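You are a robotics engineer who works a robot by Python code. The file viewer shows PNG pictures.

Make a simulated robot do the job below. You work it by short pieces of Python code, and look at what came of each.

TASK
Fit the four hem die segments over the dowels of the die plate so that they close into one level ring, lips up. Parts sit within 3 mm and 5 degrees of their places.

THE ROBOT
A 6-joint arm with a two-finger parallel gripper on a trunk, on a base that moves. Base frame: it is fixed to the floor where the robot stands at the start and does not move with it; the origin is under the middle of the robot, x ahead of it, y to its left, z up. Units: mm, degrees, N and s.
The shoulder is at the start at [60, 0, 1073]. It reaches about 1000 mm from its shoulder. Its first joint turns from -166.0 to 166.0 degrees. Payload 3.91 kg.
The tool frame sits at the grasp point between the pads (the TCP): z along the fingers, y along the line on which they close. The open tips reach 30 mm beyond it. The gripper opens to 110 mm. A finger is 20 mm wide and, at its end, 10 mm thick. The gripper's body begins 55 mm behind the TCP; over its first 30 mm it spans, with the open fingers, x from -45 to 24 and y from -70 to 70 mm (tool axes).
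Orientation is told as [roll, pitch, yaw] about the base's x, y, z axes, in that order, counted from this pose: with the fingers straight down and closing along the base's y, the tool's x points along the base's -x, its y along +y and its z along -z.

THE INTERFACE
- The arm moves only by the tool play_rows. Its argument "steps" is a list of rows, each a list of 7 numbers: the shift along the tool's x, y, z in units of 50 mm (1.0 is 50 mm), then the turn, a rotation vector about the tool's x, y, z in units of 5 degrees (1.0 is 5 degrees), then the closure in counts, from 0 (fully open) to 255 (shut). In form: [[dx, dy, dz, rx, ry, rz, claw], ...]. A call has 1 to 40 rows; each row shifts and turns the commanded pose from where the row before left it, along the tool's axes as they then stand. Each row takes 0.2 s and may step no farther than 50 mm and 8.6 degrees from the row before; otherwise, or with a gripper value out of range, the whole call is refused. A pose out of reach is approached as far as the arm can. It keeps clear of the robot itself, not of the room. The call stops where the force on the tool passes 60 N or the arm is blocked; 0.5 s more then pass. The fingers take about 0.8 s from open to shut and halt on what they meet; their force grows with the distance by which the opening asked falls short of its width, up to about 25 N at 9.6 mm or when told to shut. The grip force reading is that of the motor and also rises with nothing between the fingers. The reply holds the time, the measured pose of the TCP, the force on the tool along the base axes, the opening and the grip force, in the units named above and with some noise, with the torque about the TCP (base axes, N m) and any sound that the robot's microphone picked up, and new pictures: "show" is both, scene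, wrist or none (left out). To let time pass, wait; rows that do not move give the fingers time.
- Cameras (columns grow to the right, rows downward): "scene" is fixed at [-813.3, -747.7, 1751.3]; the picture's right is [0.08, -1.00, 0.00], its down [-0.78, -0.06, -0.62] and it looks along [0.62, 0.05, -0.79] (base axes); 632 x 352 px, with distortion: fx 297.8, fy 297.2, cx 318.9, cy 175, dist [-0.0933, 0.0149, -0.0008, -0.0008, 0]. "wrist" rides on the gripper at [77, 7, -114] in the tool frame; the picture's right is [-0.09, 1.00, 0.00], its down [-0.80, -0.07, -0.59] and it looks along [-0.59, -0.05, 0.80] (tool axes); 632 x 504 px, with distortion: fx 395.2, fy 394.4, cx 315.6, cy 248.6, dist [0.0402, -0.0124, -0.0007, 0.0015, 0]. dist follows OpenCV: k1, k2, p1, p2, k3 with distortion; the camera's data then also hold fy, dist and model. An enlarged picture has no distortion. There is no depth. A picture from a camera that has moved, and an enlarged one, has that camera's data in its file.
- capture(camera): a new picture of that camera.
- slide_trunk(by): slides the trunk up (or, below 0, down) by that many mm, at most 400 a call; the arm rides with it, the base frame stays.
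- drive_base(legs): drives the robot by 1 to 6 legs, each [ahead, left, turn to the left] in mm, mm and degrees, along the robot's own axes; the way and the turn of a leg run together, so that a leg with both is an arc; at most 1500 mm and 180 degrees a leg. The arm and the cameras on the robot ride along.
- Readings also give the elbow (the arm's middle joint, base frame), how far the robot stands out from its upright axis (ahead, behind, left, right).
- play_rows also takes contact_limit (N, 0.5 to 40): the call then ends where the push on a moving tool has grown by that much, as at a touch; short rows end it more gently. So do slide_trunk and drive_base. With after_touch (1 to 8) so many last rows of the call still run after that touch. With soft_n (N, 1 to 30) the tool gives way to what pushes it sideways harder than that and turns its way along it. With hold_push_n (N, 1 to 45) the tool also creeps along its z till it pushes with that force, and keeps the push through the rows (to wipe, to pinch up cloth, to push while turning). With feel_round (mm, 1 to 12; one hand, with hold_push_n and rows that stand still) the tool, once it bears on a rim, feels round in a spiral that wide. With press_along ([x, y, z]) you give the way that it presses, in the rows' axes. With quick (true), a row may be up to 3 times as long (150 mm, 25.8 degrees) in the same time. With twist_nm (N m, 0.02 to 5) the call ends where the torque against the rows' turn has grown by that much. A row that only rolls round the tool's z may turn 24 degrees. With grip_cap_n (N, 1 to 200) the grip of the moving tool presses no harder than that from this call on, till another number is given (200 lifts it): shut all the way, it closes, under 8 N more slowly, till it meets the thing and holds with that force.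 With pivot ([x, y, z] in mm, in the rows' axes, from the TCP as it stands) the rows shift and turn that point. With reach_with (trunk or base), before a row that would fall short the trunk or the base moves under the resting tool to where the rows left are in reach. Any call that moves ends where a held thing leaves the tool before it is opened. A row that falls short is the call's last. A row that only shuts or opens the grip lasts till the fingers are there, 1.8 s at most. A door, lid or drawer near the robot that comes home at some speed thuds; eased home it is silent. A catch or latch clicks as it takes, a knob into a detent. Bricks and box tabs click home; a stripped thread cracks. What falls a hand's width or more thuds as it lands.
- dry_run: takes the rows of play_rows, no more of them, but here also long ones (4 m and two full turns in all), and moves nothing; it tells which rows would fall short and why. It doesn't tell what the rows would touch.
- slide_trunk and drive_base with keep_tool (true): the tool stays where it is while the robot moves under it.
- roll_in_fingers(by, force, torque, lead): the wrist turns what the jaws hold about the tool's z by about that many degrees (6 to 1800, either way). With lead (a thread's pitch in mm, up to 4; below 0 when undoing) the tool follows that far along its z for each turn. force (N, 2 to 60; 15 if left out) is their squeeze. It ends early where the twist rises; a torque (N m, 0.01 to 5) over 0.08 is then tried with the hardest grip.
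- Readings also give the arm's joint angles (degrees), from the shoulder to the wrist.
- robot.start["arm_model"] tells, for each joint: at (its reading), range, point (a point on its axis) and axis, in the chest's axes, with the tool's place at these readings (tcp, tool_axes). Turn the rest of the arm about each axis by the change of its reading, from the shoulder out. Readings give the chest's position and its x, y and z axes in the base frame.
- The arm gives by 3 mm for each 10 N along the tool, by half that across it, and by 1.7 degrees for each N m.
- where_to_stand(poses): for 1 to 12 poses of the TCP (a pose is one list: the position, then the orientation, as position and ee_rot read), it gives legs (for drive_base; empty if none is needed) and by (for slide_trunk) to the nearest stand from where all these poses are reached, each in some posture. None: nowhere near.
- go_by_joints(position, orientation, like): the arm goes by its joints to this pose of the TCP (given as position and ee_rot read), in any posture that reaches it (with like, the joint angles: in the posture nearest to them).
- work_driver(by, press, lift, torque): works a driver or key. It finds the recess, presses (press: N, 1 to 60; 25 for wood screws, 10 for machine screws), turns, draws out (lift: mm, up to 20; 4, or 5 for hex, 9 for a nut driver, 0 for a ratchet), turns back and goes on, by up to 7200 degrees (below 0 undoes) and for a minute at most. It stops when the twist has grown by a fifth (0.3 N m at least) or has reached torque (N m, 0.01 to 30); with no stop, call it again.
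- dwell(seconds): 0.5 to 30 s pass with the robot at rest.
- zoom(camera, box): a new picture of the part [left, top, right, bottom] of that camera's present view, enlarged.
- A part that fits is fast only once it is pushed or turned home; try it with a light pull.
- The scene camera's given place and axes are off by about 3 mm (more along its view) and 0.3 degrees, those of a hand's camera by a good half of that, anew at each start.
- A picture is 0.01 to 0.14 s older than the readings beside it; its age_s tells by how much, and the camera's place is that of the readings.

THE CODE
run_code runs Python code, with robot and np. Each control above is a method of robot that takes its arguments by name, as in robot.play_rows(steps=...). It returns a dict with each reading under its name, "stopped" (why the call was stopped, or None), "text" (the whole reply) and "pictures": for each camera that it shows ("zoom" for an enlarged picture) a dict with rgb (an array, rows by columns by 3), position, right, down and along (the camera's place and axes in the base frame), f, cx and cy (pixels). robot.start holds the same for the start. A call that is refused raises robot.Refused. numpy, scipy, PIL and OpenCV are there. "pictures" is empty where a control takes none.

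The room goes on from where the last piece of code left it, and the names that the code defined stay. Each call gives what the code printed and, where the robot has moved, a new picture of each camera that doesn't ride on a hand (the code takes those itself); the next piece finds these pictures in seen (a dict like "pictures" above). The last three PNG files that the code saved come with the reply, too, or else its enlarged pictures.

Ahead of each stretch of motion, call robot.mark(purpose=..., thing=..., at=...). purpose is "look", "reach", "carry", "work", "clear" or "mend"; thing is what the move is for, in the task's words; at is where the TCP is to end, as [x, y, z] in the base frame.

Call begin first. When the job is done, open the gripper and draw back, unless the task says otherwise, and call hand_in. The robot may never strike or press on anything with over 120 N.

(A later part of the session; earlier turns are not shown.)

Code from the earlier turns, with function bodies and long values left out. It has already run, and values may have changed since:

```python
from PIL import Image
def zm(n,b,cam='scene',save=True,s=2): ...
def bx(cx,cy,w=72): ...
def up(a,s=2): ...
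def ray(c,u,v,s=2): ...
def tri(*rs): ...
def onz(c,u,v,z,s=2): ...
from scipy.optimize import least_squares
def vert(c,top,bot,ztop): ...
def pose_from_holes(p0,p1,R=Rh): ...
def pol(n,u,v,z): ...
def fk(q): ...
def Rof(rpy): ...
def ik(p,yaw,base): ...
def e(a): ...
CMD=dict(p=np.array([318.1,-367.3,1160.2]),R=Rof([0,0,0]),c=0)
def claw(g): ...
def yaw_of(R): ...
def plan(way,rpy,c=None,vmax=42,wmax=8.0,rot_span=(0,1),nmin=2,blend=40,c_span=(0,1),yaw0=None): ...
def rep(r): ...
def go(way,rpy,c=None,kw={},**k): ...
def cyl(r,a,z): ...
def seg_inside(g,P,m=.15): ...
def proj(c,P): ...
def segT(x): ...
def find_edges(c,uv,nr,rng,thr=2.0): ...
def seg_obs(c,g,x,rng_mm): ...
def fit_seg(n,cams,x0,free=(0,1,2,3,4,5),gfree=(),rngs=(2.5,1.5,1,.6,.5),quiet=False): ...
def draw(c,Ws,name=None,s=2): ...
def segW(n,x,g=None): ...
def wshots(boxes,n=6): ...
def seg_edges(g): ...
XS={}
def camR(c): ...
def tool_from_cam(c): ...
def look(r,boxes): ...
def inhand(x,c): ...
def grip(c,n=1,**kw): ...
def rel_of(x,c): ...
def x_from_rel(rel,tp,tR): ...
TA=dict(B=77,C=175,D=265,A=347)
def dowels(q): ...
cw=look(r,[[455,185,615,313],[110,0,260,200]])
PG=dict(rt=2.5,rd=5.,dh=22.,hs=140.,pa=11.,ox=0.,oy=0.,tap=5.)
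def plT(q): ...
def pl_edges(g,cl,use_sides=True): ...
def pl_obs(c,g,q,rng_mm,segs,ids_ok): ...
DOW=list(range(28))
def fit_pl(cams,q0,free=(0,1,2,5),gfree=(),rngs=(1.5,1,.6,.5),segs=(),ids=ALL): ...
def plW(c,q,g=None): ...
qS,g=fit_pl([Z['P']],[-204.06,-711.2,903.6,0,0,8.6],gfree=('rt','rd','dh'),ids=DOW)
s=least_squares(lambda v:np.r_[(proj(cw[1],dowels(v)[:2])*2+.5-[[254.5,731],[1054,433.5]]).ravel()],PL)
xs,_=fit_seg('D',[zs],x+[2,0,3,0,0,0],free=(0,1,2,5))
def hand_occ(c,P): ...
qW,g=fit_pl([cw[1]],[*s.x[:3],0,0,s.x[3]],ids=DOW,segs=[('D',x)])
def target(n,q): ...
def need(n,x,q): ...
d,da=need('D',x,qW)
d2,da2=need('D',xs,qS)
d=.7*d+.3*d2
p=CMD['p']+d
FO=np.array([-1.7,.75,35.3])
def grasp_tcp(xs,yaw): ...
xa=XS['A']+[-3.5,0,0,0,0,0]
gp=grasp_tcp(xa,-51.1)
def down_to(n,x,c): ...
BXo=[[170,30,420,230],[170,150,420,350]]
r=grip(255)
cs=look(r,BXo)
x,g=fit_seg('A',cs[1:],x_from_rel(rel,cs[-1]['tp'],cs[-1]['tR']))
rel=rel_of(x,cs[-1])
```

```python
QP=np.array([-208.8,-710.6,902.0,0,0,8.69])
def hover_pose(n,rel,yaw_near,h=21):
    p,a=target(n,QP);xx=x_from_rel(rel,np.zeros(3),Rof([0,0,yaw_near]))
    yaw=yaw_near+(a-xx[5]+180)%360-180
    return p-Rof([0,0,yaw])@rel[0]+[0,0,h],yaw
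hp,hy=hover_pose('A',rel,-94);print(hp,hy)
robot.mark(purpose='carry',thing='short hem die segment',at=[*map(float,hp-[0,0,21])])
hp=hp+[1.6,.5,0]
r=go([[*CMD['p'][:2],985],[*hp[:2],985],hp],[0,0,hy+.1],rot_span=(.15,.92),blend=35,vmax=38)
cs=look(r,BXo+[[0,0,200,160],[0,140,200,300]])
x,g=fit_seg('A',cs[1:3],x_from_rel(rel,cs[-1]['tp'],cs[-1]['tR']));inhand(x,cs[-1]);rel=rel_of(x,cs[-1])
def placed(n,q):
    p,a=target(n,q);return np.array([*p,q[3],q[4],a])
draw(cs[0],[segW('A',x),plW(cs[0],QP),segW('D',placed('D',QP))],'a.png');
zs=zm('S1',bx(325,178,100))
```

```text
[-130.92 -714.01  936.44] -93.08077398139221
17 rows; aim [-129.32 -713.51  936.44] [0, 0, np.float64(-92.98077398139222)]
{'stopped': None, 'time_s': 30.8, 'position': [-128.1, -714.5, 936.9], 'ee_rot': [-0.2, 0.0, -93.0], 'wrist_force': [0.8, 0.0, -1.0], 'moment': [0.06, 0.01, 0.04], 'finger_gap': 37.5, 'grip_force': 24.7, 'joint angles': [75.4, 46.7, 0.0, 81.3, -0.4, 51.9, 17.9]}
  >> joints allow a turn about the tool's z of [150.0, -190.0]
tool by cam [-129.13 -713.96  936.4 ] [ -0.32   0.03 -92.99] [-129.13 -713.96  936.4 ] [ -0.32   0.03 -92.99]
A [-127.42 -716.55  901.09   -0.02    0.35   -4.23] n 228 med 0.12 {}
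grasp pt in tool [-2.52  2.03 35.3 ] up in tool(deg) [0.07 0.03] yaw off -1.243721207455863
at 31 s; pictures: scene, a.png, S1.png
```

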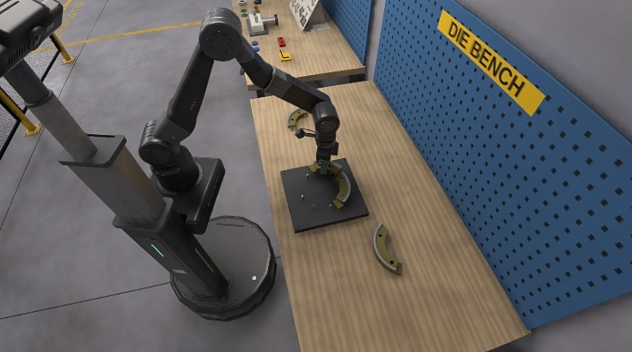

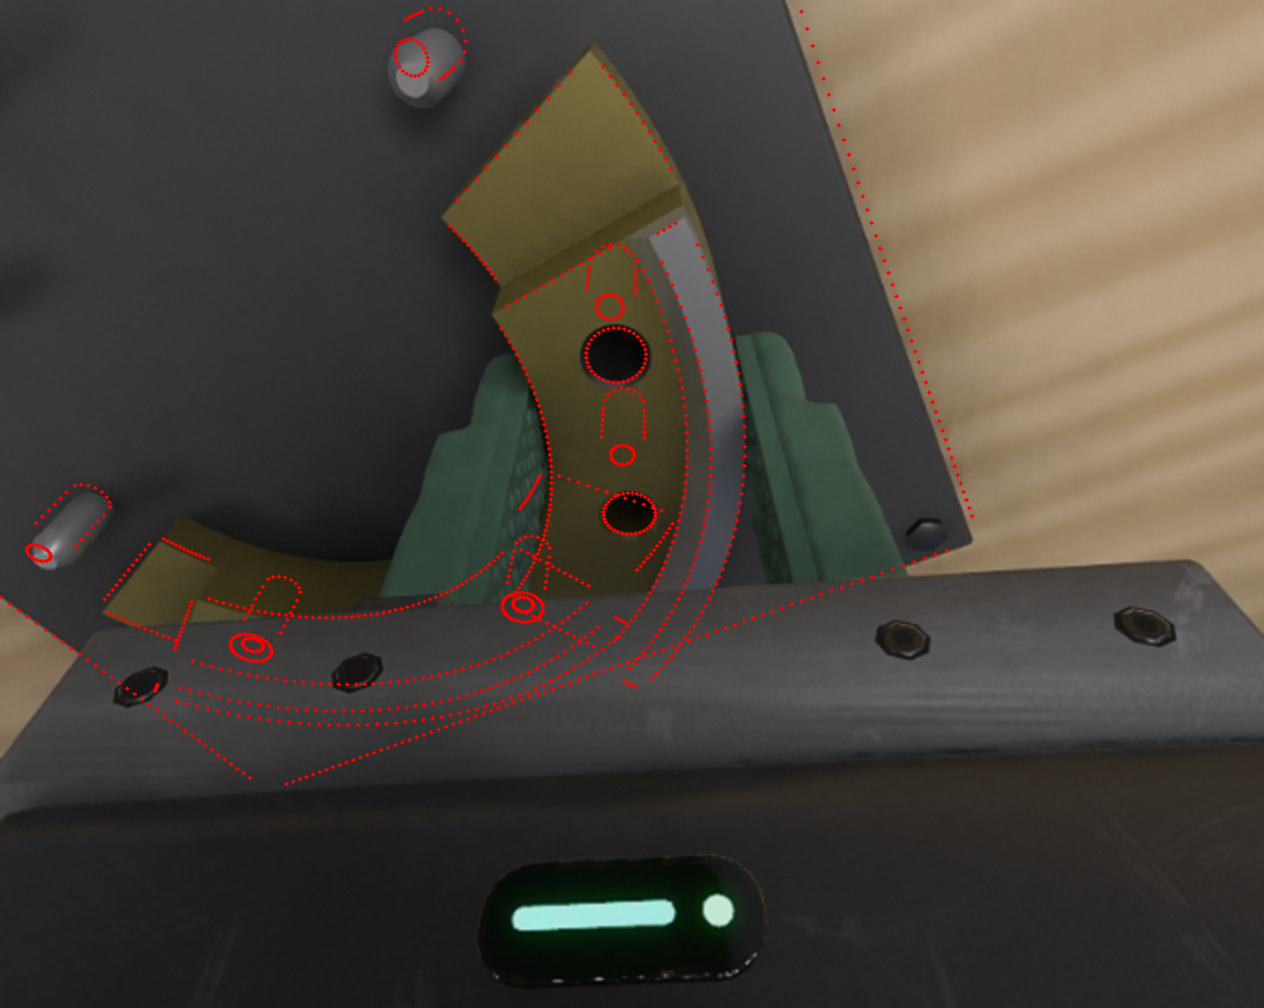

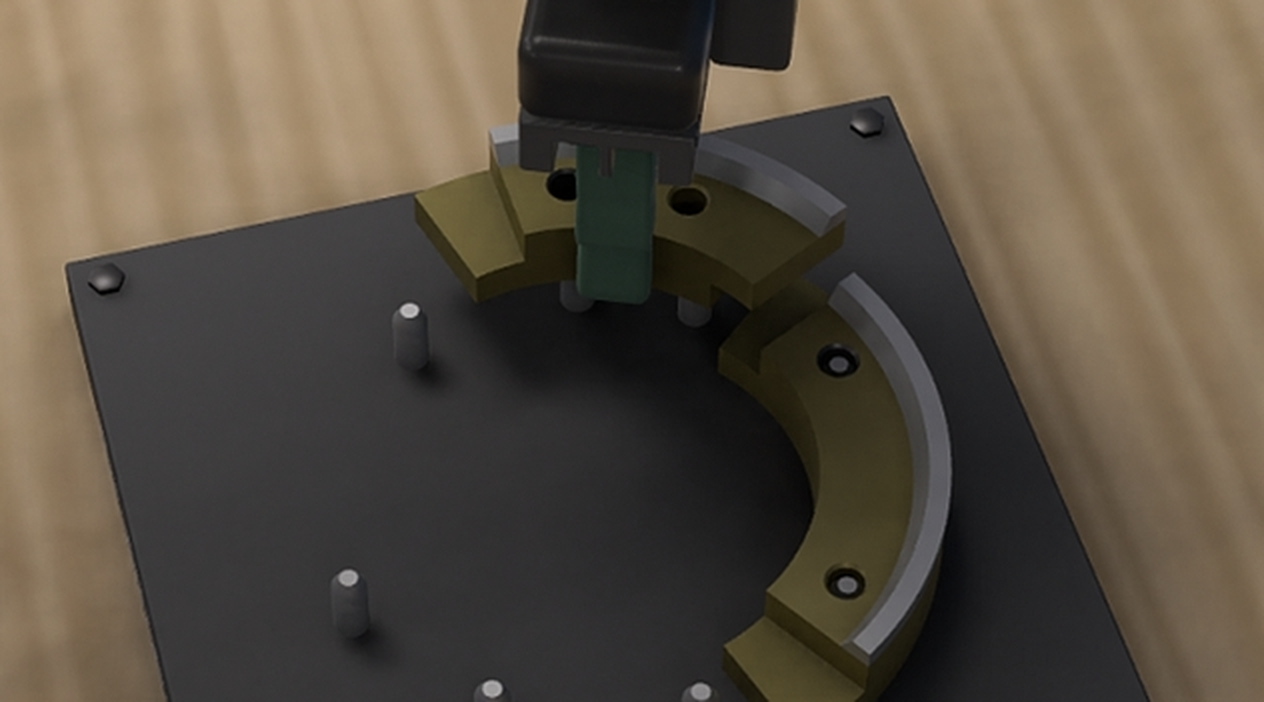

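```python
cw=look(r,[[160,0,270,88],[0,225,110,313]])
def pl_from_clicks(c,cl,q0):
    idx=list(cl);uv=np.array([cl[i] for i in idx],float)
    s=least_squares(lambda v:(proj(c,dowels(v)[idx])*2+.5-uv).ravel(),[*q0[:3],q0[5]]);print('clicks',s.x,s.fun)
    return np.array([*s.x[:3],0,0,s.x[3]])
q0=pl_from_clicks(cs[0],{1:(412,80),4:(42,560)},QP)
qW,g=fit_pl(cw[1:],q0,ids=DOW,segs=[('A',x),('D',placed('D',q0))],rngs=(1,.6,.5,.4))
d,da=need('A',x,qW)
qW2,g=fit_pl(cw[1:],qW,free=range(6),ids=DOW,segs=[('A',x),('D',placed('D',q0))],rngs=(.6,.5,.4))
need('A',x,qW2)
xs,_=fit_seg('A',[zs],[*(x[:3]-qW[:3]+qS[:3]),*x[3:]],free=(0,1,5),rngs=(1.5,1,.8));need('A',xs,qS)
draw(cw[1],[plW(cw[1],qW)],'a.png');draw(cw[2],[plW(cw[2],qW),segW('D',placed('D',qW))],'b.png');draw(zs,[segW('A',xs),plW(zs,qS)],'c.png');
```

```text
tool by cam [-129.13 -713.96  936.4 ] [ -0.32   0.03 -92.99] [-129.13 -713.96  936.4 ] [ -0.32   0.03 -92.99]
clicks [-210.11 -713.73  901.13    8.52] [-0. -0. -0. -0.]
plate [-209.76 -713.97  901.08    0.      0.      8.78] n 88 med 0.23 {}
need [ -2.56  -3.31 -21.91] 0.01 tilt [ 0.02 -0.35]
plate [-209.68 -713.94  901.28    0.11   -0.06    8.77] n 88 med 0.23 {}
need [ -2.45  -3.24 -21.63] 0.0 tilt [ 0.13 -0.41]
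A [-119.67 -713.89  903.36   -0.02    0.35   -3.91] n 155 med 0.23 {}
need [ -4.56  -3.21 -21.91] -0.42 tilt [ 0.02 -0.35]
at 31 s; pictures: a.png, b.png, c.png
```

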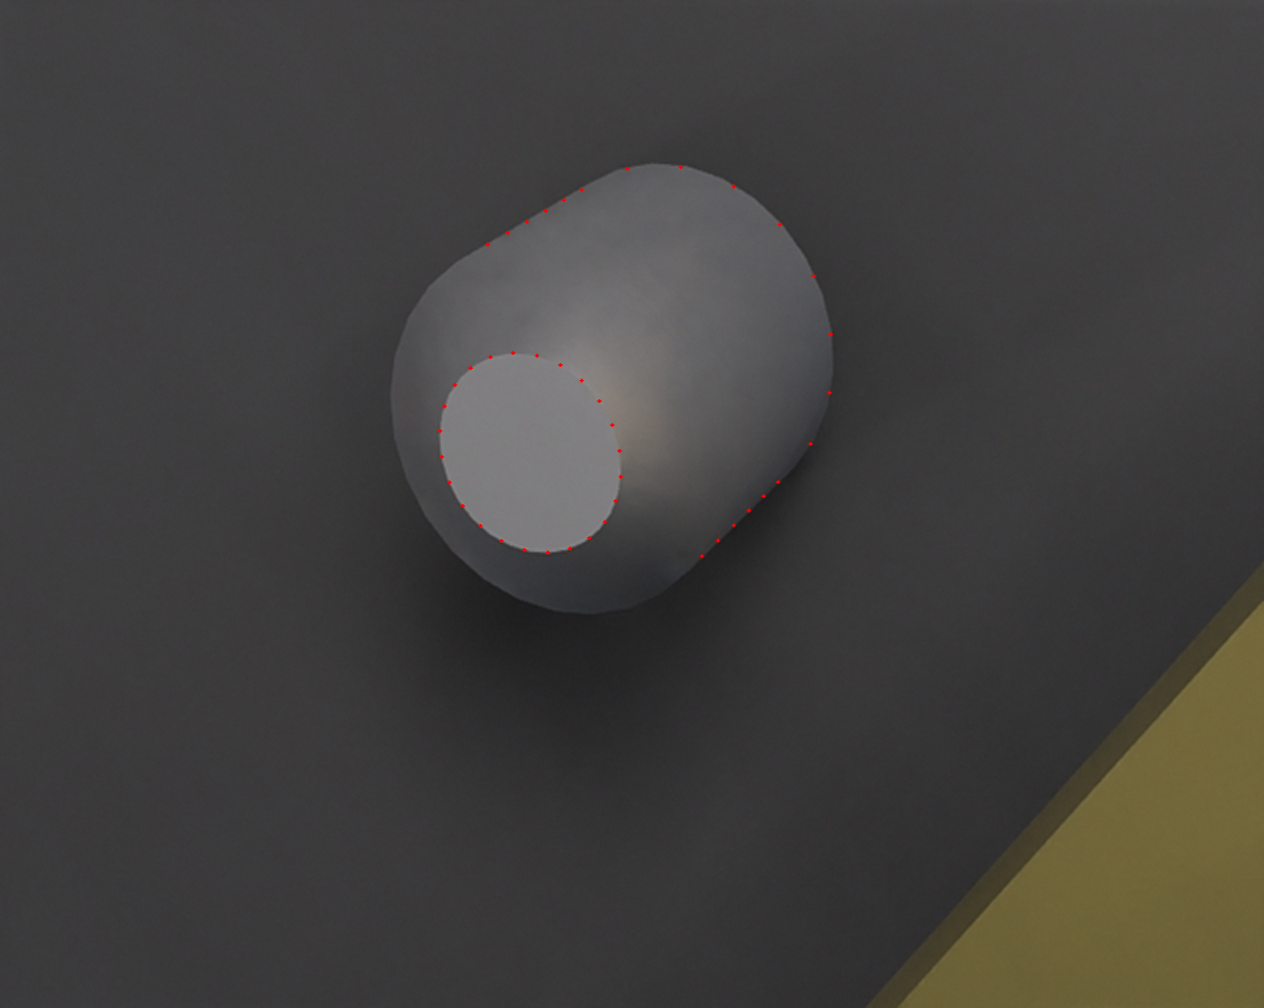

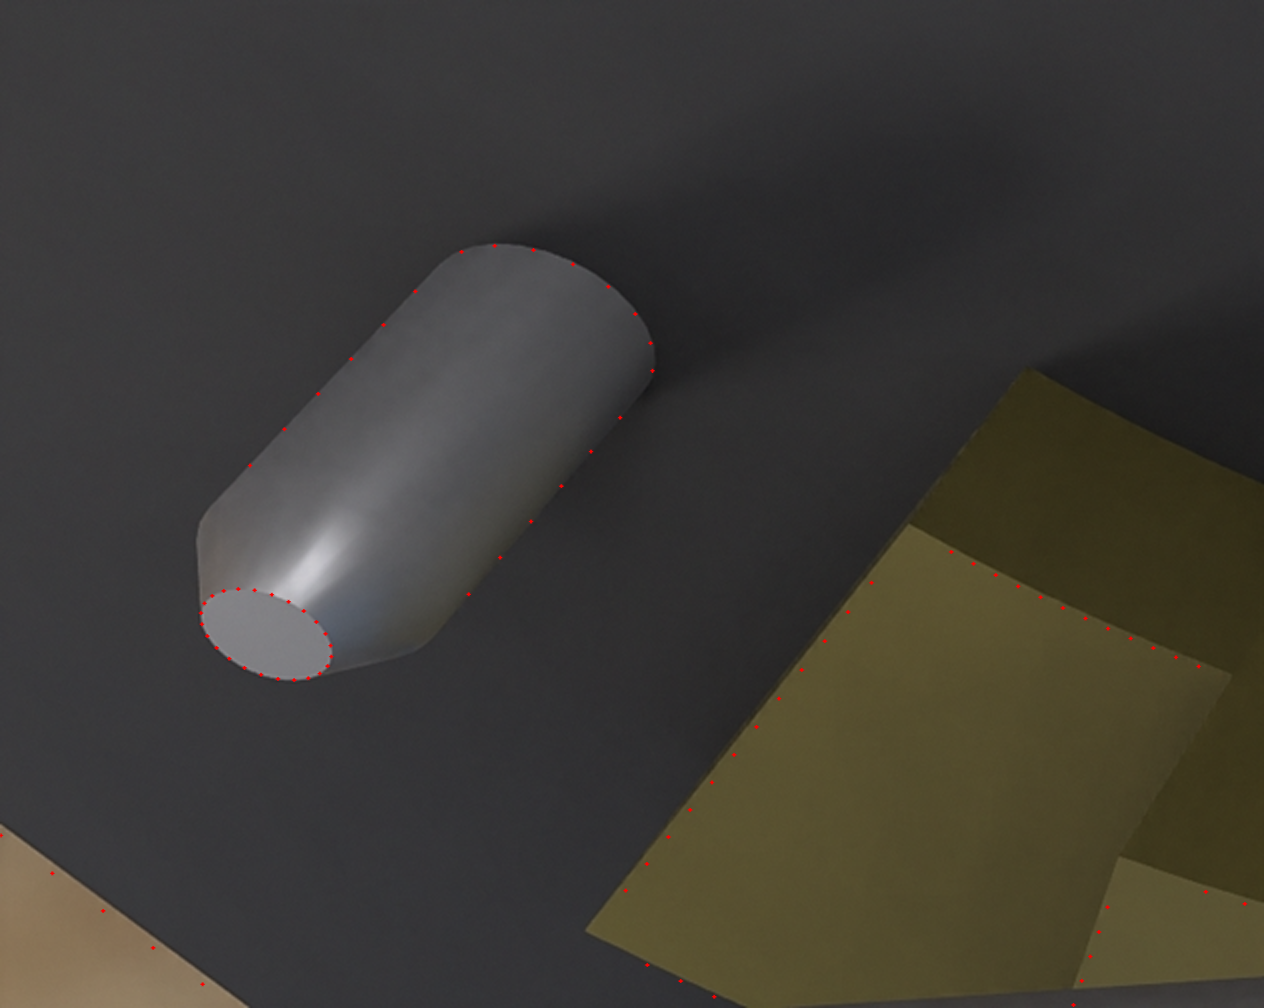

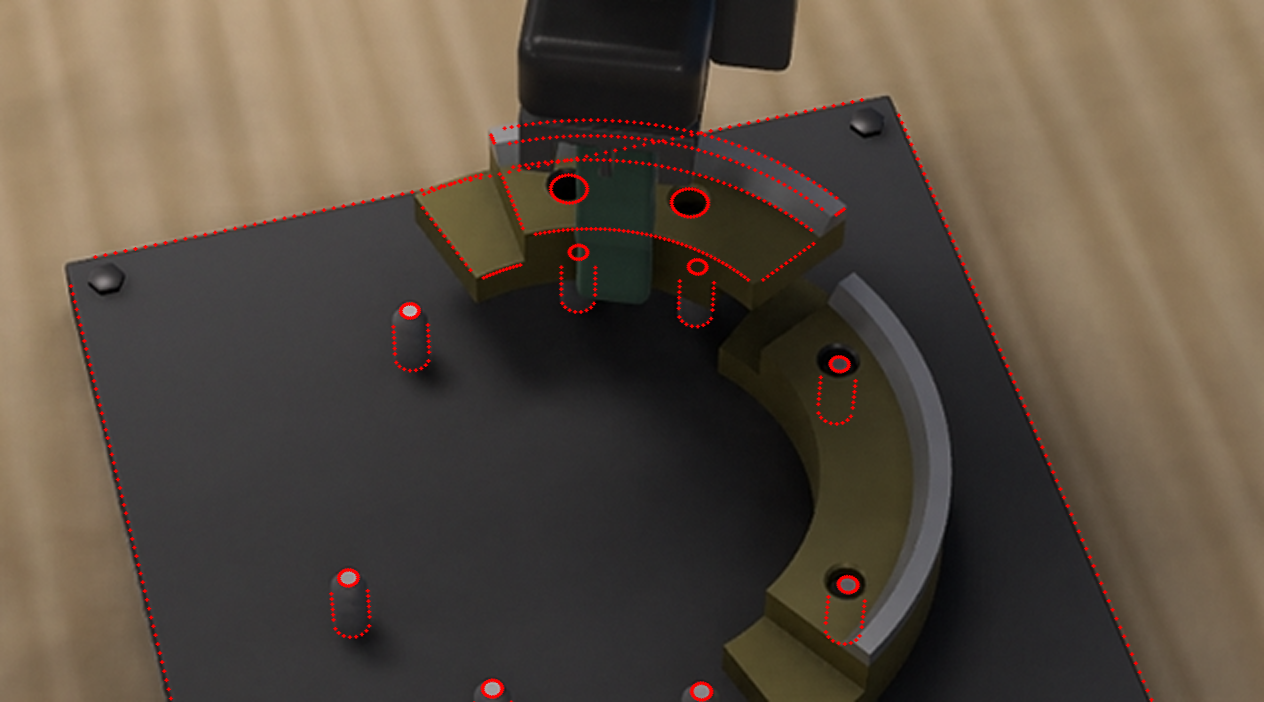

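```python
zs=zm('S1',bx(326,172,56),save=False)
c2=dict(zs);c2.update(tp=cs[0]['tp']-qW[:3]+qS[:3]+[1,0,0],tR=cs[0]['tR'],gap=37.5)
x0=np.array([*(x[:3]-qW[:3]+qS[:3]),*x[3:]])
xs,_=fit_seg('A',[c2],x0,free=(0,1,5),rngs=(1.5,1,.8,.6));need('A',xs,qS)
im=np.vstack([draw(zs,[segW('A',x0),plW(zs,qS)]),draw(zs,[segW('A',xs),segW('D',placed('D',qS))])]);Image.fromarray(im).save('a.png')
cs=look(r,BXo);xx,g=fit_seg('A',cs[1:3],x);draw(cs[1],[segW('A',xx)],'b.png');print(zs['age_s'],cs[1]['age_s'])
```

```text
A [-119.31 -713.69  903.36   -0.02    0.35   -4.35] n 114 med 0.16 {}
need [ -4.92  -3.41 -21.91] 0.02 tilt [ 0.02 -0.35]
tool by cam [-129.13 -713.96  936.4 ] [ -0.32   0.03 -92.99] [-129.13 -713.96  936.4 ] [ -0.32   0.03 -92.99]
A [-127.42 -716.55  901.08   -0.02    0.36   -4.23] n 228 med 0.12 {}
0.122 0.025
at 31 s; pictures: a.png, b.png
```

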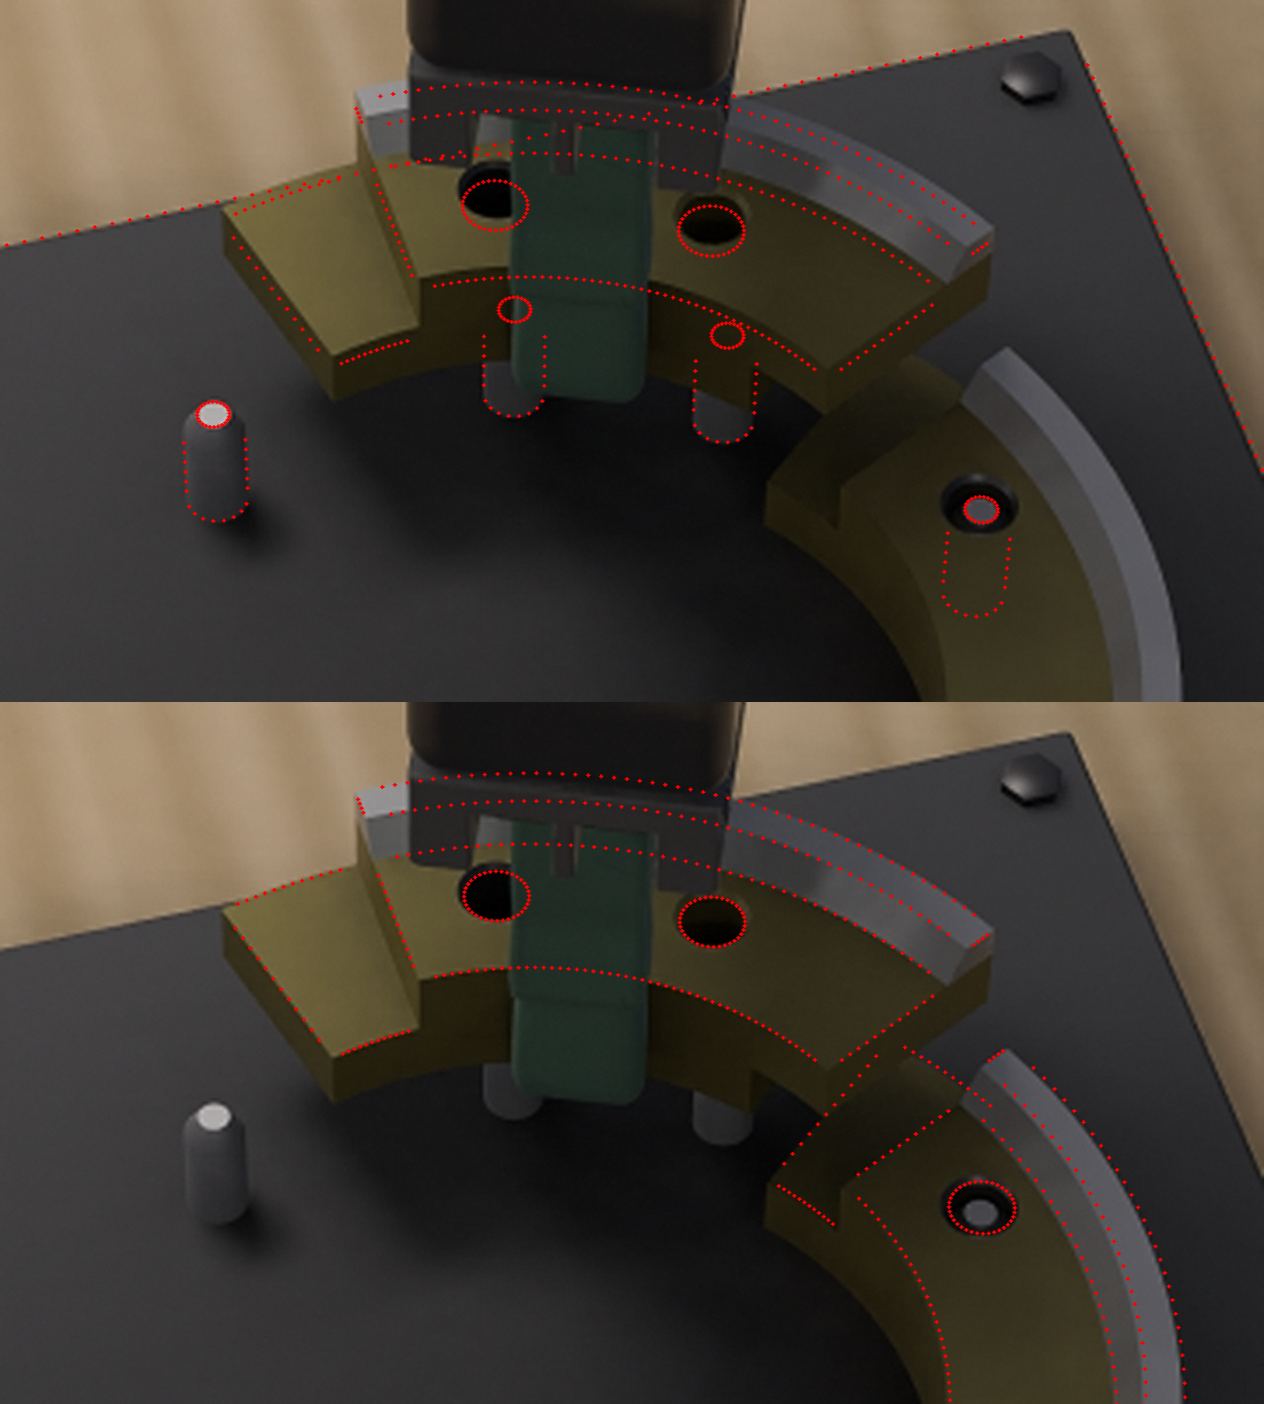

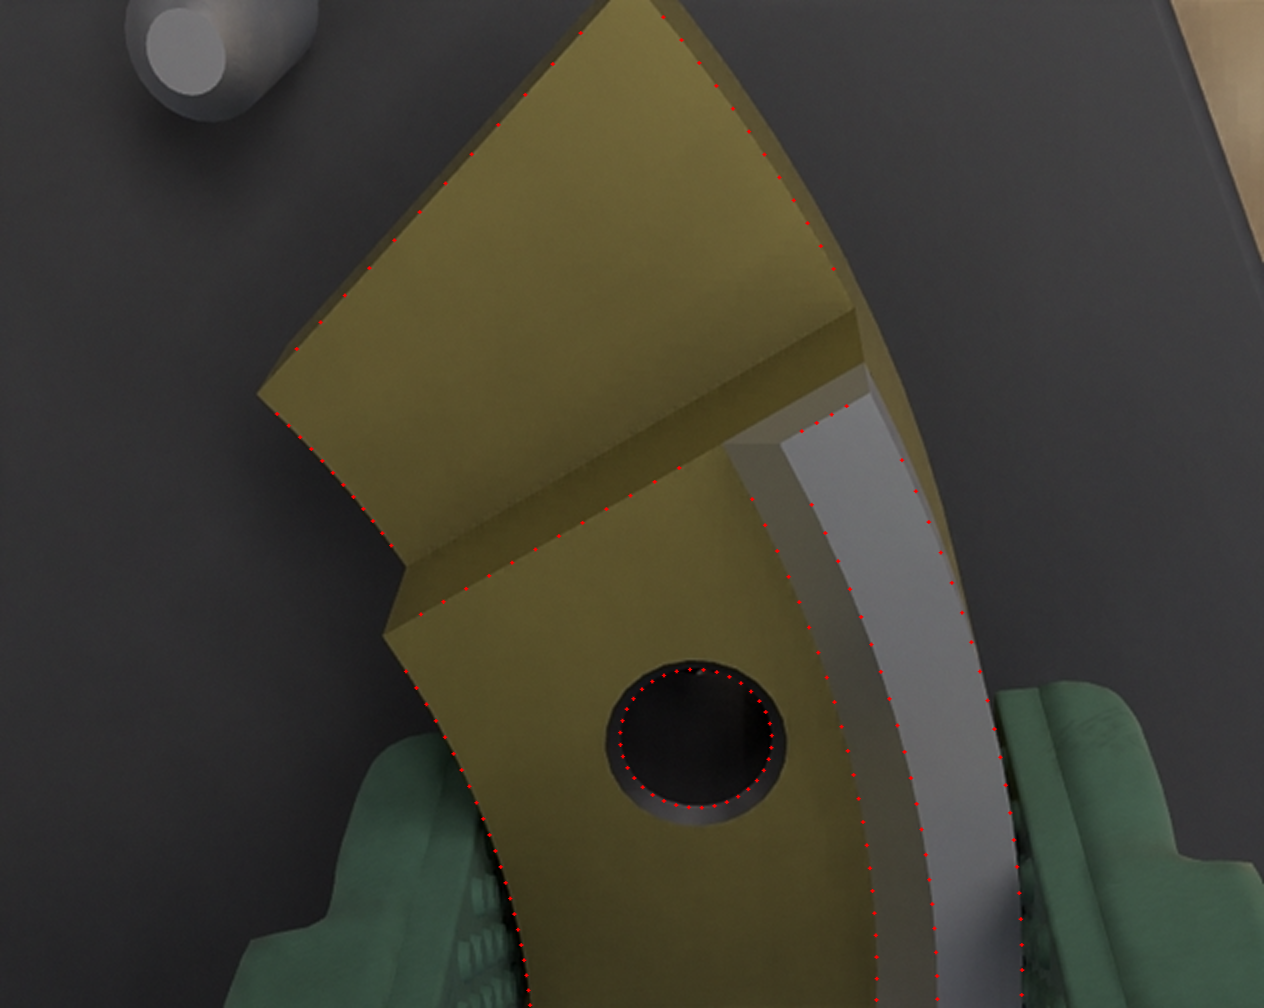

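```python
r=robot.dwell(seconds=.5);rep(r)
cs=look(r,BXo+[[160,0,270,88],[0,225,110,313]])
x,g=fit_seg('A',cs[1:3],x_from_rel(rel,cs[-1]['tp'],cs[-1]['tR']));inhand(x,cs[-1])
qW,g=fit_pl(cs[3:],[*(qW[:3]+x[:3]-xx[:3]),0,0,qW[5]],ids=DOW,segs=[('A',x),('D',placed('D',q0))],rngs=(2,1.5,1,.6,.5,.4))
d,da=need('A',x,qW)
zs=zm('S1',bx(326,172,56),save=False)
c2=dict(zs);c2.update(tp=cs[0]['tp']-qW[:3]+qS[:3]+[1,0,0],tR=cs[0]['tR'],gap=37.5)
x0=np.array([*(x[:3]-qW[:3]+qS[:3]),*x[3:]])
xs,_=fit_seg('A',[c2],x0,free=(0,1,5),rngs=(1.5,1,.8,.6));need('A',xs,qS)
draw(zs,[segW('A',x0),plW(zs,qS)],'a.png');draw(cs[3],[plW(cs[3],qW)],'b.png');
```

```text
{'stopped': None, 'time_s': 31.3, 'position': [-128.1, -714.6, 936.8], 'ee_rot': [-0.2, 0.0, -93.0], 'wrist_force': [1.3, 0.3, -0.5], 'moment': [0.02, 0.01, 0.01], 'finger_gap': 37.5, 'grip_force': 24.9, 'joint angles': [75.4, 46.8, 0.0, 81.3, -0.3, 52.0, 17.9]}
  >> mean force [0.78, 0.03, -1.35]
tool by cam [-129.14 -714.    936.36] [ -0.32   0.06 -92.99] [-129.14 -714.    936.36] [ -0.32   0.06 -92.99]
A [-127.44 -716.57  901.05    0.      0.36   -4.23] n 228 med 0.12 {}
grasp pt in tool [-2.52  2.03 35.3 ] up in tool(deg) [0.08 0.04] yaw off -1.246983528033354
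plate [-209.79 -713.99  901.01    0.      0.      8.78] n 87 med 0.23 {}
need [ -2.57  -3.32 -21.94] 0.01 tilt [-0.   -0.36]
A [-121.92 -713.92  903.4     0.      0.36   -4.44] n 116 med 0.16 {}
need [ -2.31  -3.18 -21.94] 0.11 tilt [-0.   -0.36]
at 31 s; pictures: scene, a.png, b.png
```

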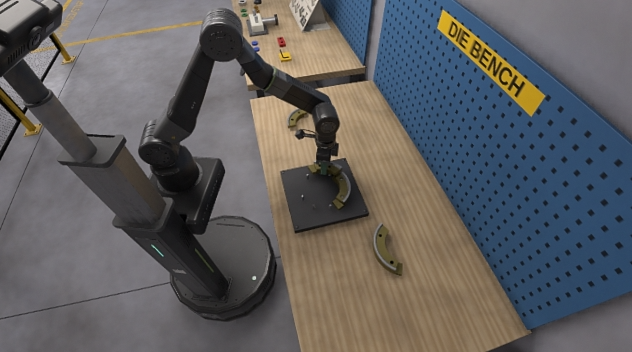

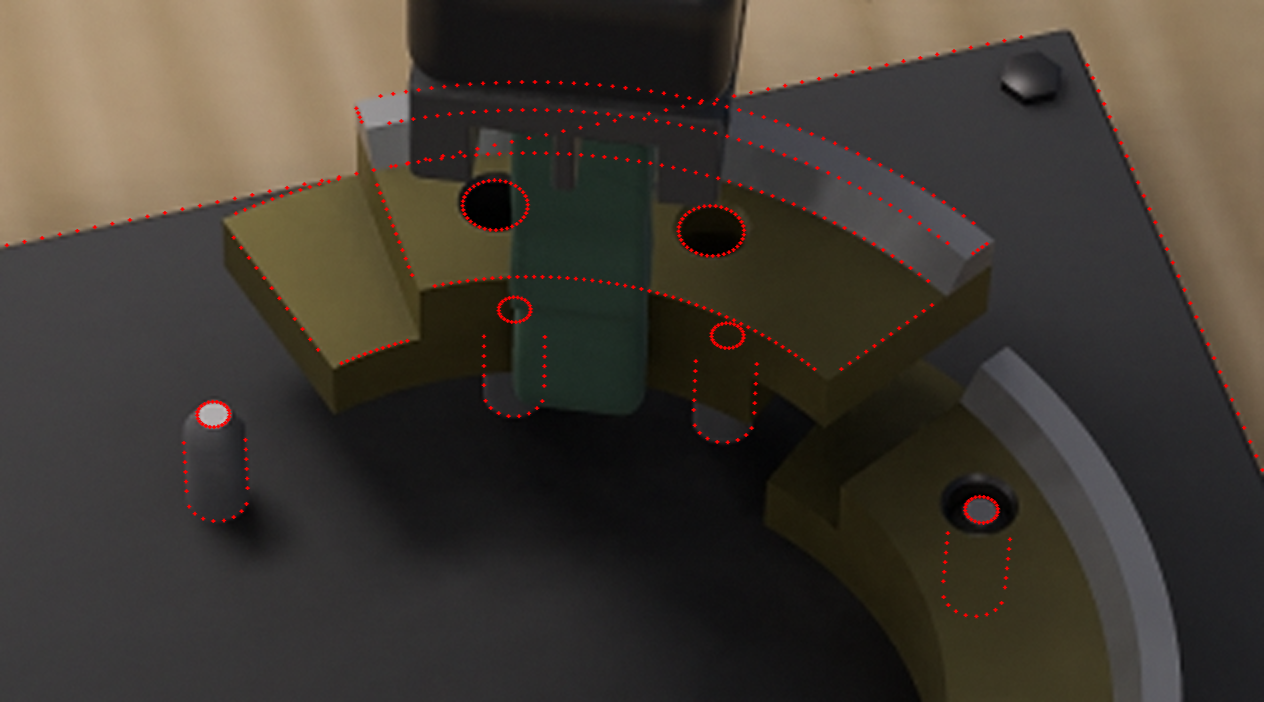

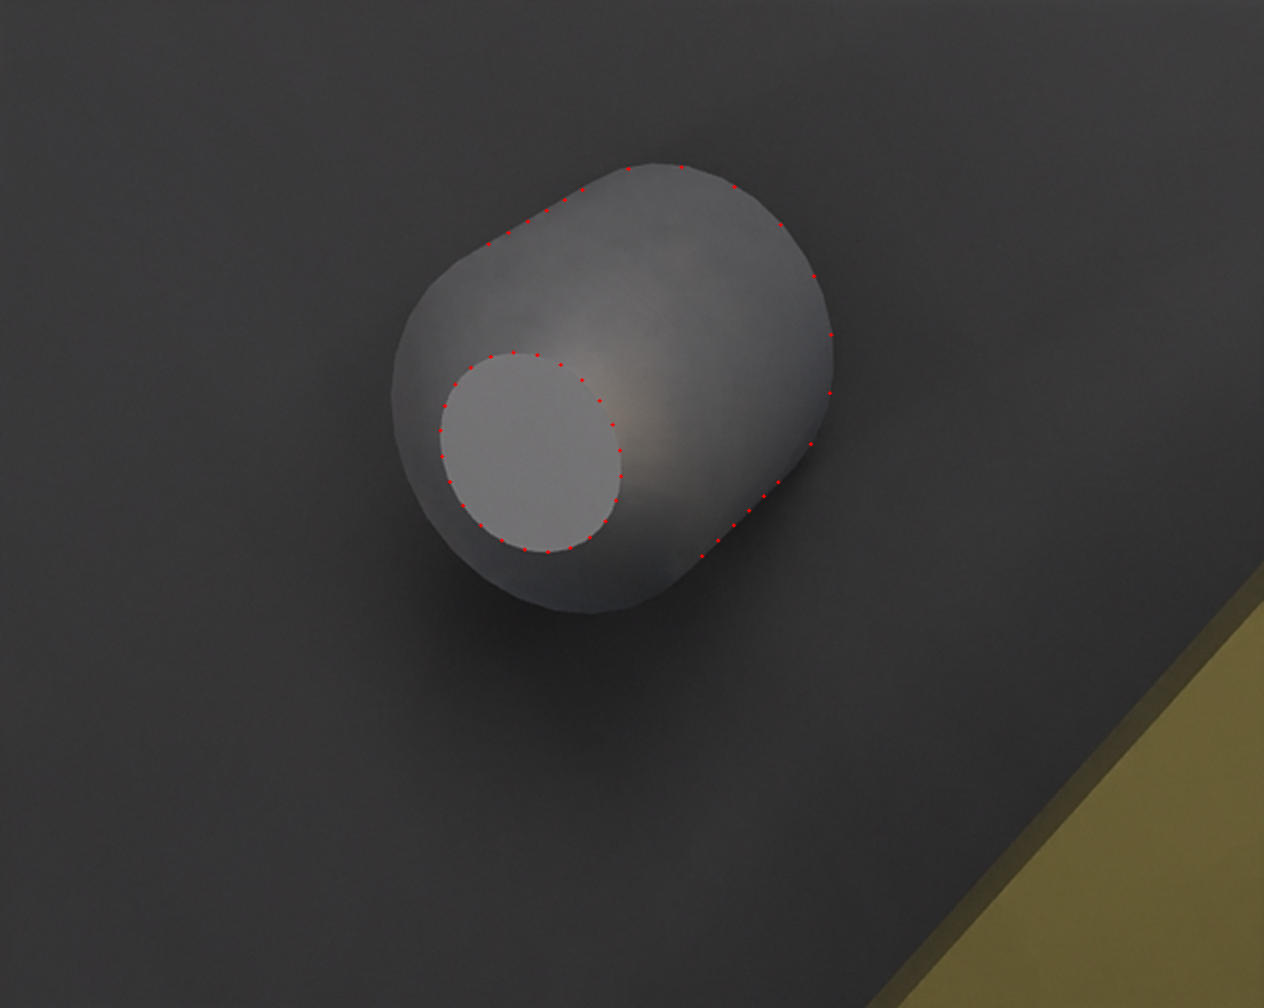

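```python
p=CMD['p']+[-2.5,-3.3,0]
r=go([CMD['p']+[-.8,-1.1,2.2],p+[0,0,2.2],p+[0,0,-23]],[0,0,CMD['yaw']],vmax=3,blend=1.5,kw=dict(contact_limit=11))
cs=look(r,BXo+[[150,0,260,120],[0,225,110,313]])
x,g=fit_seg('A',cs[1:3],x_from_rel(rel,cs[-1]['tp'],cs[-1]['tR']));inhand(x,cs[-1])
draw(cs[0],[segW('A',x)],'a.png');
zs=zm('S1',bx(326,178,70),save=False);draw(zs,[segW('A',placed('A',qS))],'b.png');
```

```text
13 rows; aim [-131.82 -716.81  913.44] [0, 0, np.float64(-92.98077398139222)]
{'stopped': None, 'time_s': 34.1, 'position': [-132.2, -717.3, 915.3], 'ee_rot': [0.0, 0.0, -92.9], 'wrist_force': [3.4, -3.3, -1.3], 'moment': [0.12, -0.19, -0.06], 'finger_gap': 37.5, 'grip_force': 25.0, 'joint angles': [75.9, 49.1, 0.0, 81.3, -0.1, 49.5, 17.2]}
  >> joints allow a turn about the tool's z of [150.0, -190.0]
tool by cam [-130.98 -717.58  914.95] [  0.01   0.03 -92.99] [-130.98 -717.58  914.95] [  0.01   0.03 -92.99]
A [-129.05 -720.16  879.64    0.01    0.     -4.23] n 228 med 0.12 {}
grasp pt in tool [-2.5   2.05 35.31] up in tool(deg) [0.02 0.01] yaw off -1.245628574399305
at 34 s; pictures: scene, a.png, b.png
```

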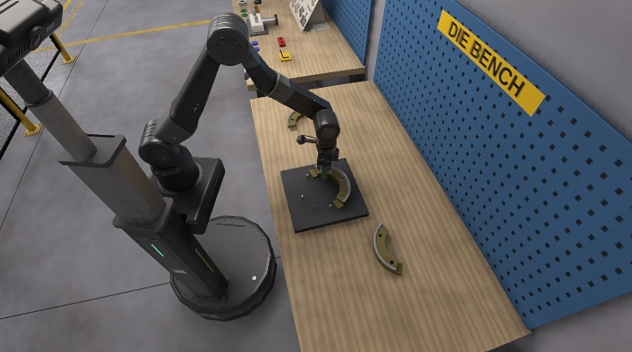

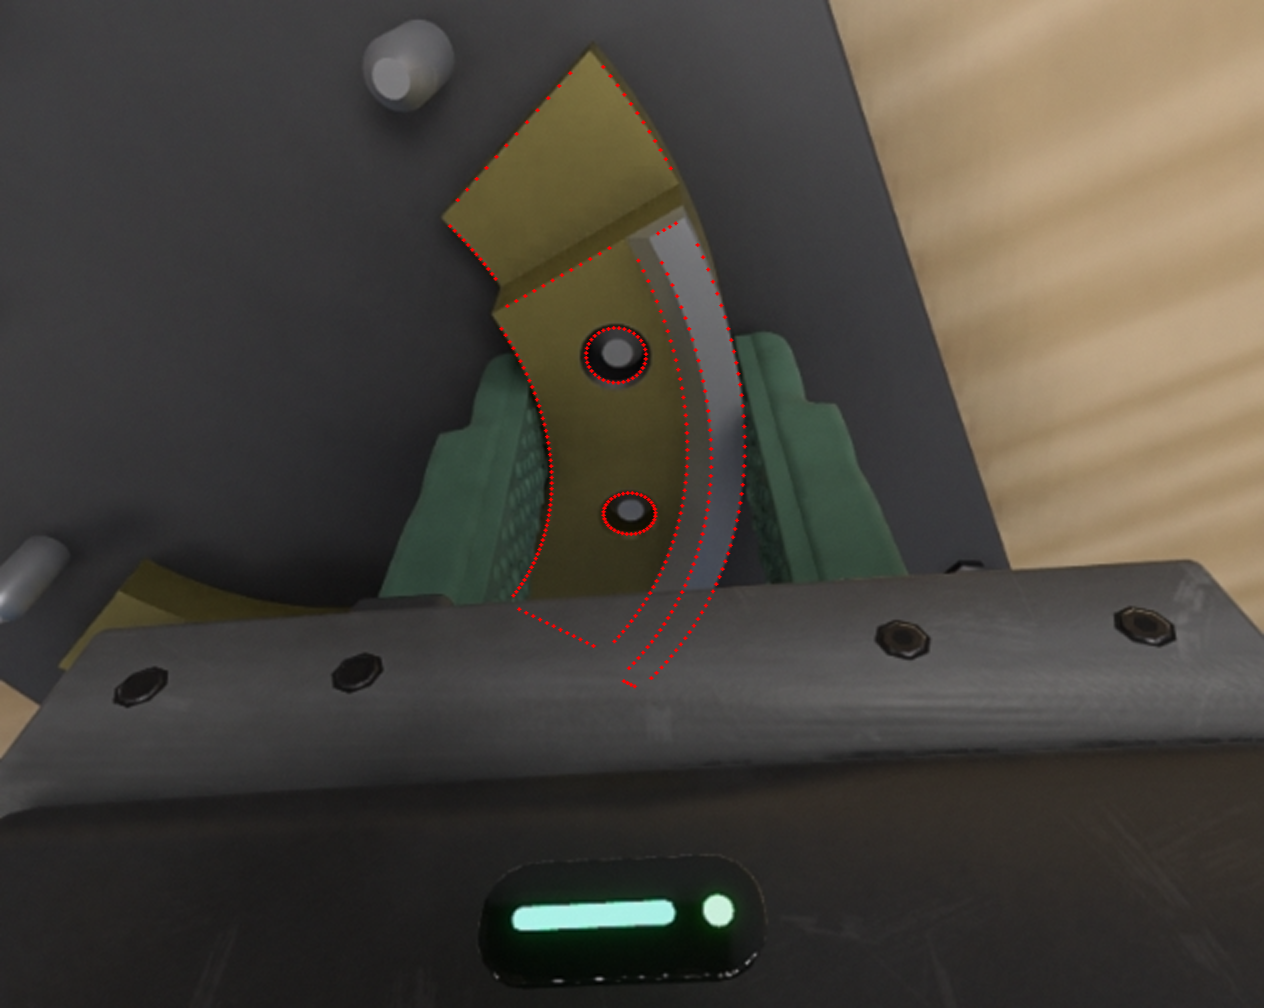

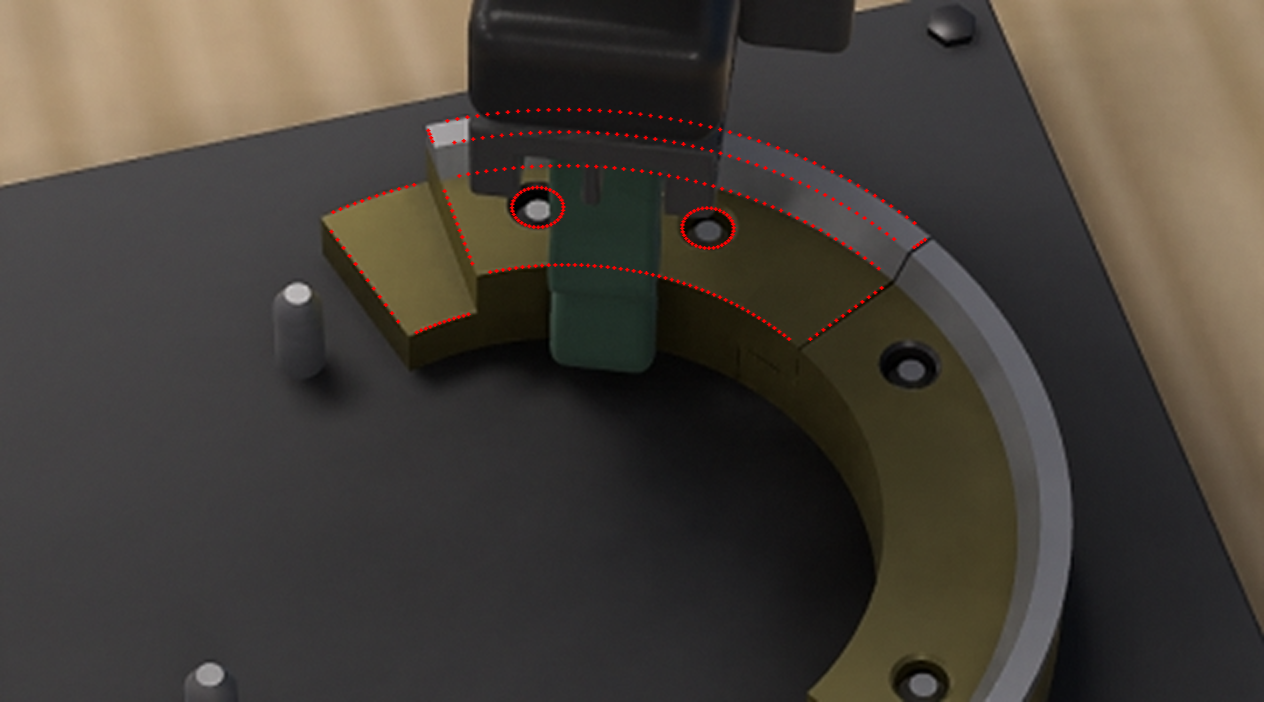

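```python
robot.mark(purpose='clear',thing='short hem die segment',at=[-132,-717,965])
r=grip(claw(60))
FO=np.array([-1.2,.75,35.0])
xb=XS['B']+[-5,-1,0,0,0,0];xb[2]=860
gp=grasp_tcp(xb,-160.4)
way=[[*CMD['p'][:2],980],[*gp[:2],980],[*gp[:2],950]]
rows,_=plan(way,[0,0,-160.3],rot_span=(.15,.92),blend=30);t=robot.dry_run(steps=rows)['text'];print(t);assert 'every row' in t
robot.mark(purpose='reach',thing='long hem die segment',at=[*map(float,gp)])
r=go(way,[0,0,-160.3],rot_span=(.15,.92),blend=30)
cs=look(r,[[240,0,450,168],[230,130,440,298]])
x,g=fit_seg('B',cs[1:],xb,free=(0,1,2,5),rngs=(4,3,2,1.5,1,.6,.5));inhand(x,cs[-1])
draw(cs[0],[segW('B',x)],'a.png');
```

```text
{'stopped': None, 'time_s': 36.1, 'position': [-134.0, -717.0, 914.2], 'ee_rot': [0.0, 0.1, -92.9], 'wrist_force': [0.6, -0.6, 0.4], 'moment': [-0.06, 0.0, -0.01], 'finger_gap': 60.6, 'grip_force': 0.0, 'joint angles': [76.1, 49.2, 0.0, 81.2, 0.0, 49.6, 17.0]}
  >> mean force [0.46, 0.12, -1.18]
  >> joints allow a turn about the tool's z of [150.0, -190.0]
every row is in reach
14 rows; aim [-420.37 -909.21  950.  ] [0, 0, -160.3]
{'stopped': None, 'time_s': 40.0, 'position': [-421.0, -910.4, 948.7], 'ee_rot': [0.0, 0.0, -160.1], 'wrist_force': [-0.9, 0.3, 0.9], 'moment': [0.01, -0.02, -0.01], 'finger_gap': 60.6, 'grip_force': 0.0, 'joint angles': [101.9, 74.6, 0.0, 20.1, -0.1, 85.1, 58.2]}
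  >> joints allow a turn about the tool's z of [110.0, -230.0]
tool by cam [-421.14 -910.38  948.33] [  -0.07   -0.16 -160.11] [-421.14 -910.38  948.33] [  -0.07   -0.16 -160.11]
B [-424.74 -912.96  858.67    0.      0.   -250.31] n 234 med 0.14 {}
grasp pt in tool [-4.01  1.31 89.67] up in tool(deg) [-0.16 -0.07] yaw off -0.2051272638822752
at 40 s; pictures: scene, a.png
```

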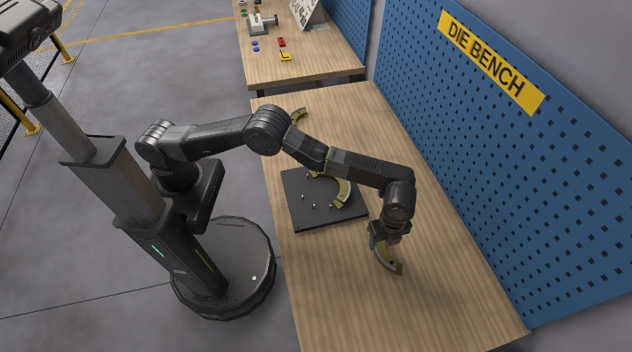

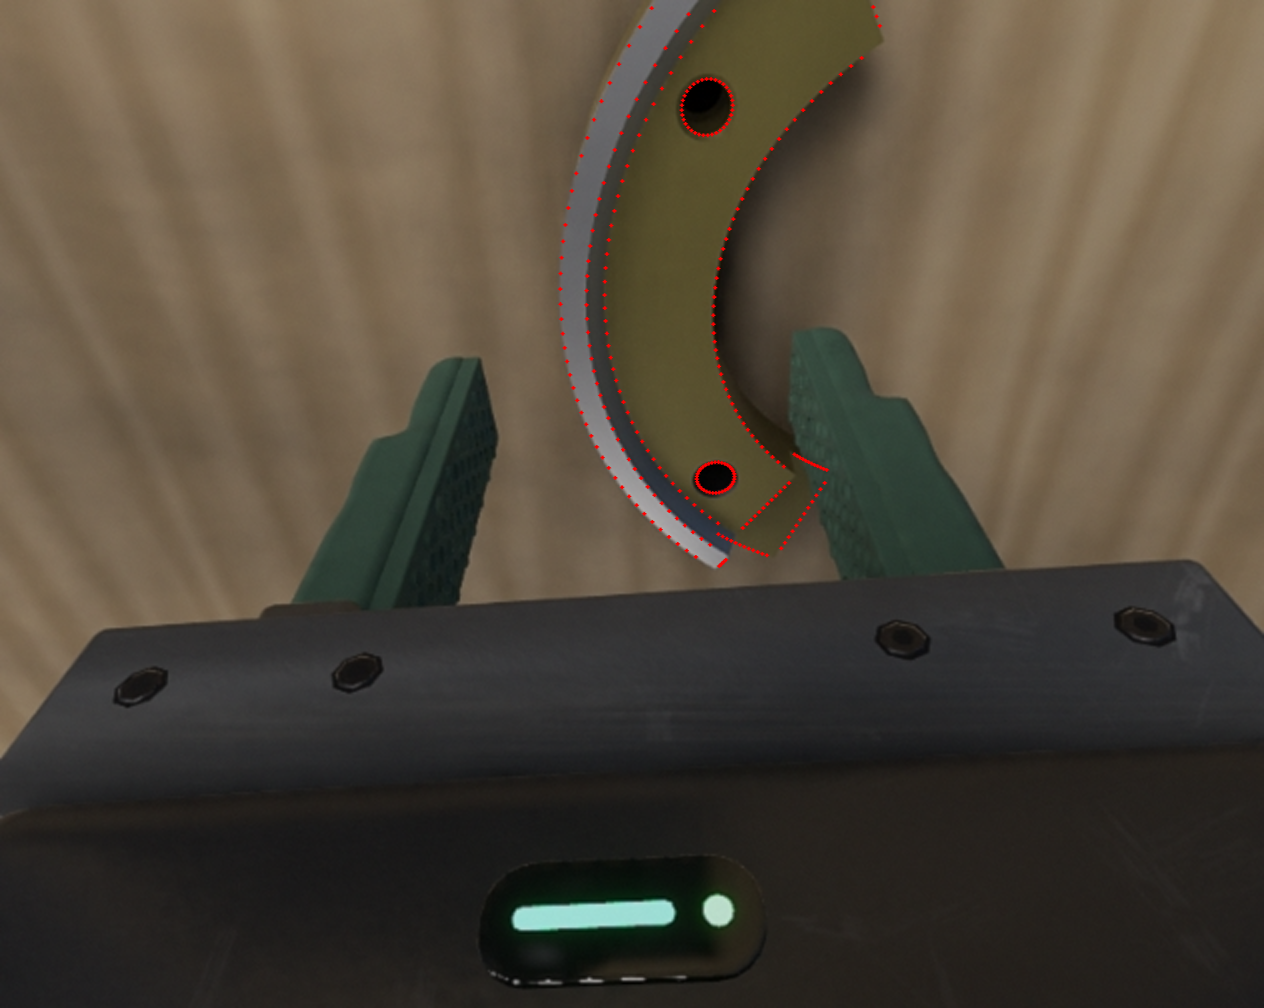

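```python
r=down_to('B',x,cs[-1])
BXi=[[240,0,490,200],[210,130,460,330]]
cs=look(r,BXi);x,g=fit_seg('B',cs[1:],x,rngs=(3,2,1.5,1,.6,.5));inhand(x,cs[-1]);rel=rel_of(x,cs[-1])
assert np.abs(rel[0]-FO).max()<2.5
r=grip(255)
cs=look(r,BXi);x,g=fit_seg('B',cs[1:],x_from_rel(rel,cs[-1]['tp'],cs[-1]['tR']));inhand(x,cs[-1]);rel=rel_of(x,cs[-1])
draw(cs[0],[segW('B',x)],'a.png');
```

```text
delta [ -2.72  -1.47 -54.66] -0.2051272638822752
4 rows; aim [-423.1  -910.68  895.34] [0, 0, np.float64(-160.5051272638823)]
{'stopped': None, 'time_s': 41.2, 'position': [-424.2, -911.2, 894.6], 'ee_rot': [-0.1, 0.0, -160.6], 'wrist_force': [0.0, 0.2, -0.8], 'moment': [0.02, -0.03, -0.02], 'finger_gap': 60.6, 'grip_force': 0.0, 'joint angles': [102.2, 78.5, 0.0, 20.6, -0.1, 80.9, 58.5]}
  >> joints allow a turn about the tool's z of [110.0, -230.0]
tool by cam [-423.16 -912.67  895.35] [  -0.06   -0.04 -160.6 ] [-423.16 -912.67  895.35] [  -0.06   -0.04 -160.6 ]
B [-423.61 -913.44  860.2     0.11   -0.14 -250.11] n 171 med 0.14 {}
grasp pt in tool [-0.66  0.61 35.15] up in tool(deg) [-0.2 -0. ] yaw off 0.48965933474437406
{'stopped': None, 'time_s': 42.4, 'position': [-424.1, -911.4, 895.3], 'ee_rot': [0.0, 0.0, -160.4], 'wrist_force': [0.5, 1.1, 0.1], 'moment': [-0.09, 0.05, 0.04], 'finger_gap': 36.7, 'grip_force': 25.7, 'joint angles': [102.2, 78.2, 0.0, 21.1, -0.1, 80.5, 58.3]}
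  >> mean force [0.15, 0.42, 0.09]
  >> joints allow a turn about the tool's z of [110.0, -230.0]
tool by cam [-424.49 -910.95  895.44] [   0.03   -0.18 -160.35] [-424.49 -910.95  895.44] [   0.03   -0.18 -160.35]
B [-425.04 -911.95  859.84    0.14   -0.1   109.63] n 146 med 0.14 {}
grasp pt in tool [-0.75  0.73 35.6 ] up in tool(deg) [-0.32  0.13] yaw off -0.01613056628485765
at 42 s; pictures: scene, a.png
```

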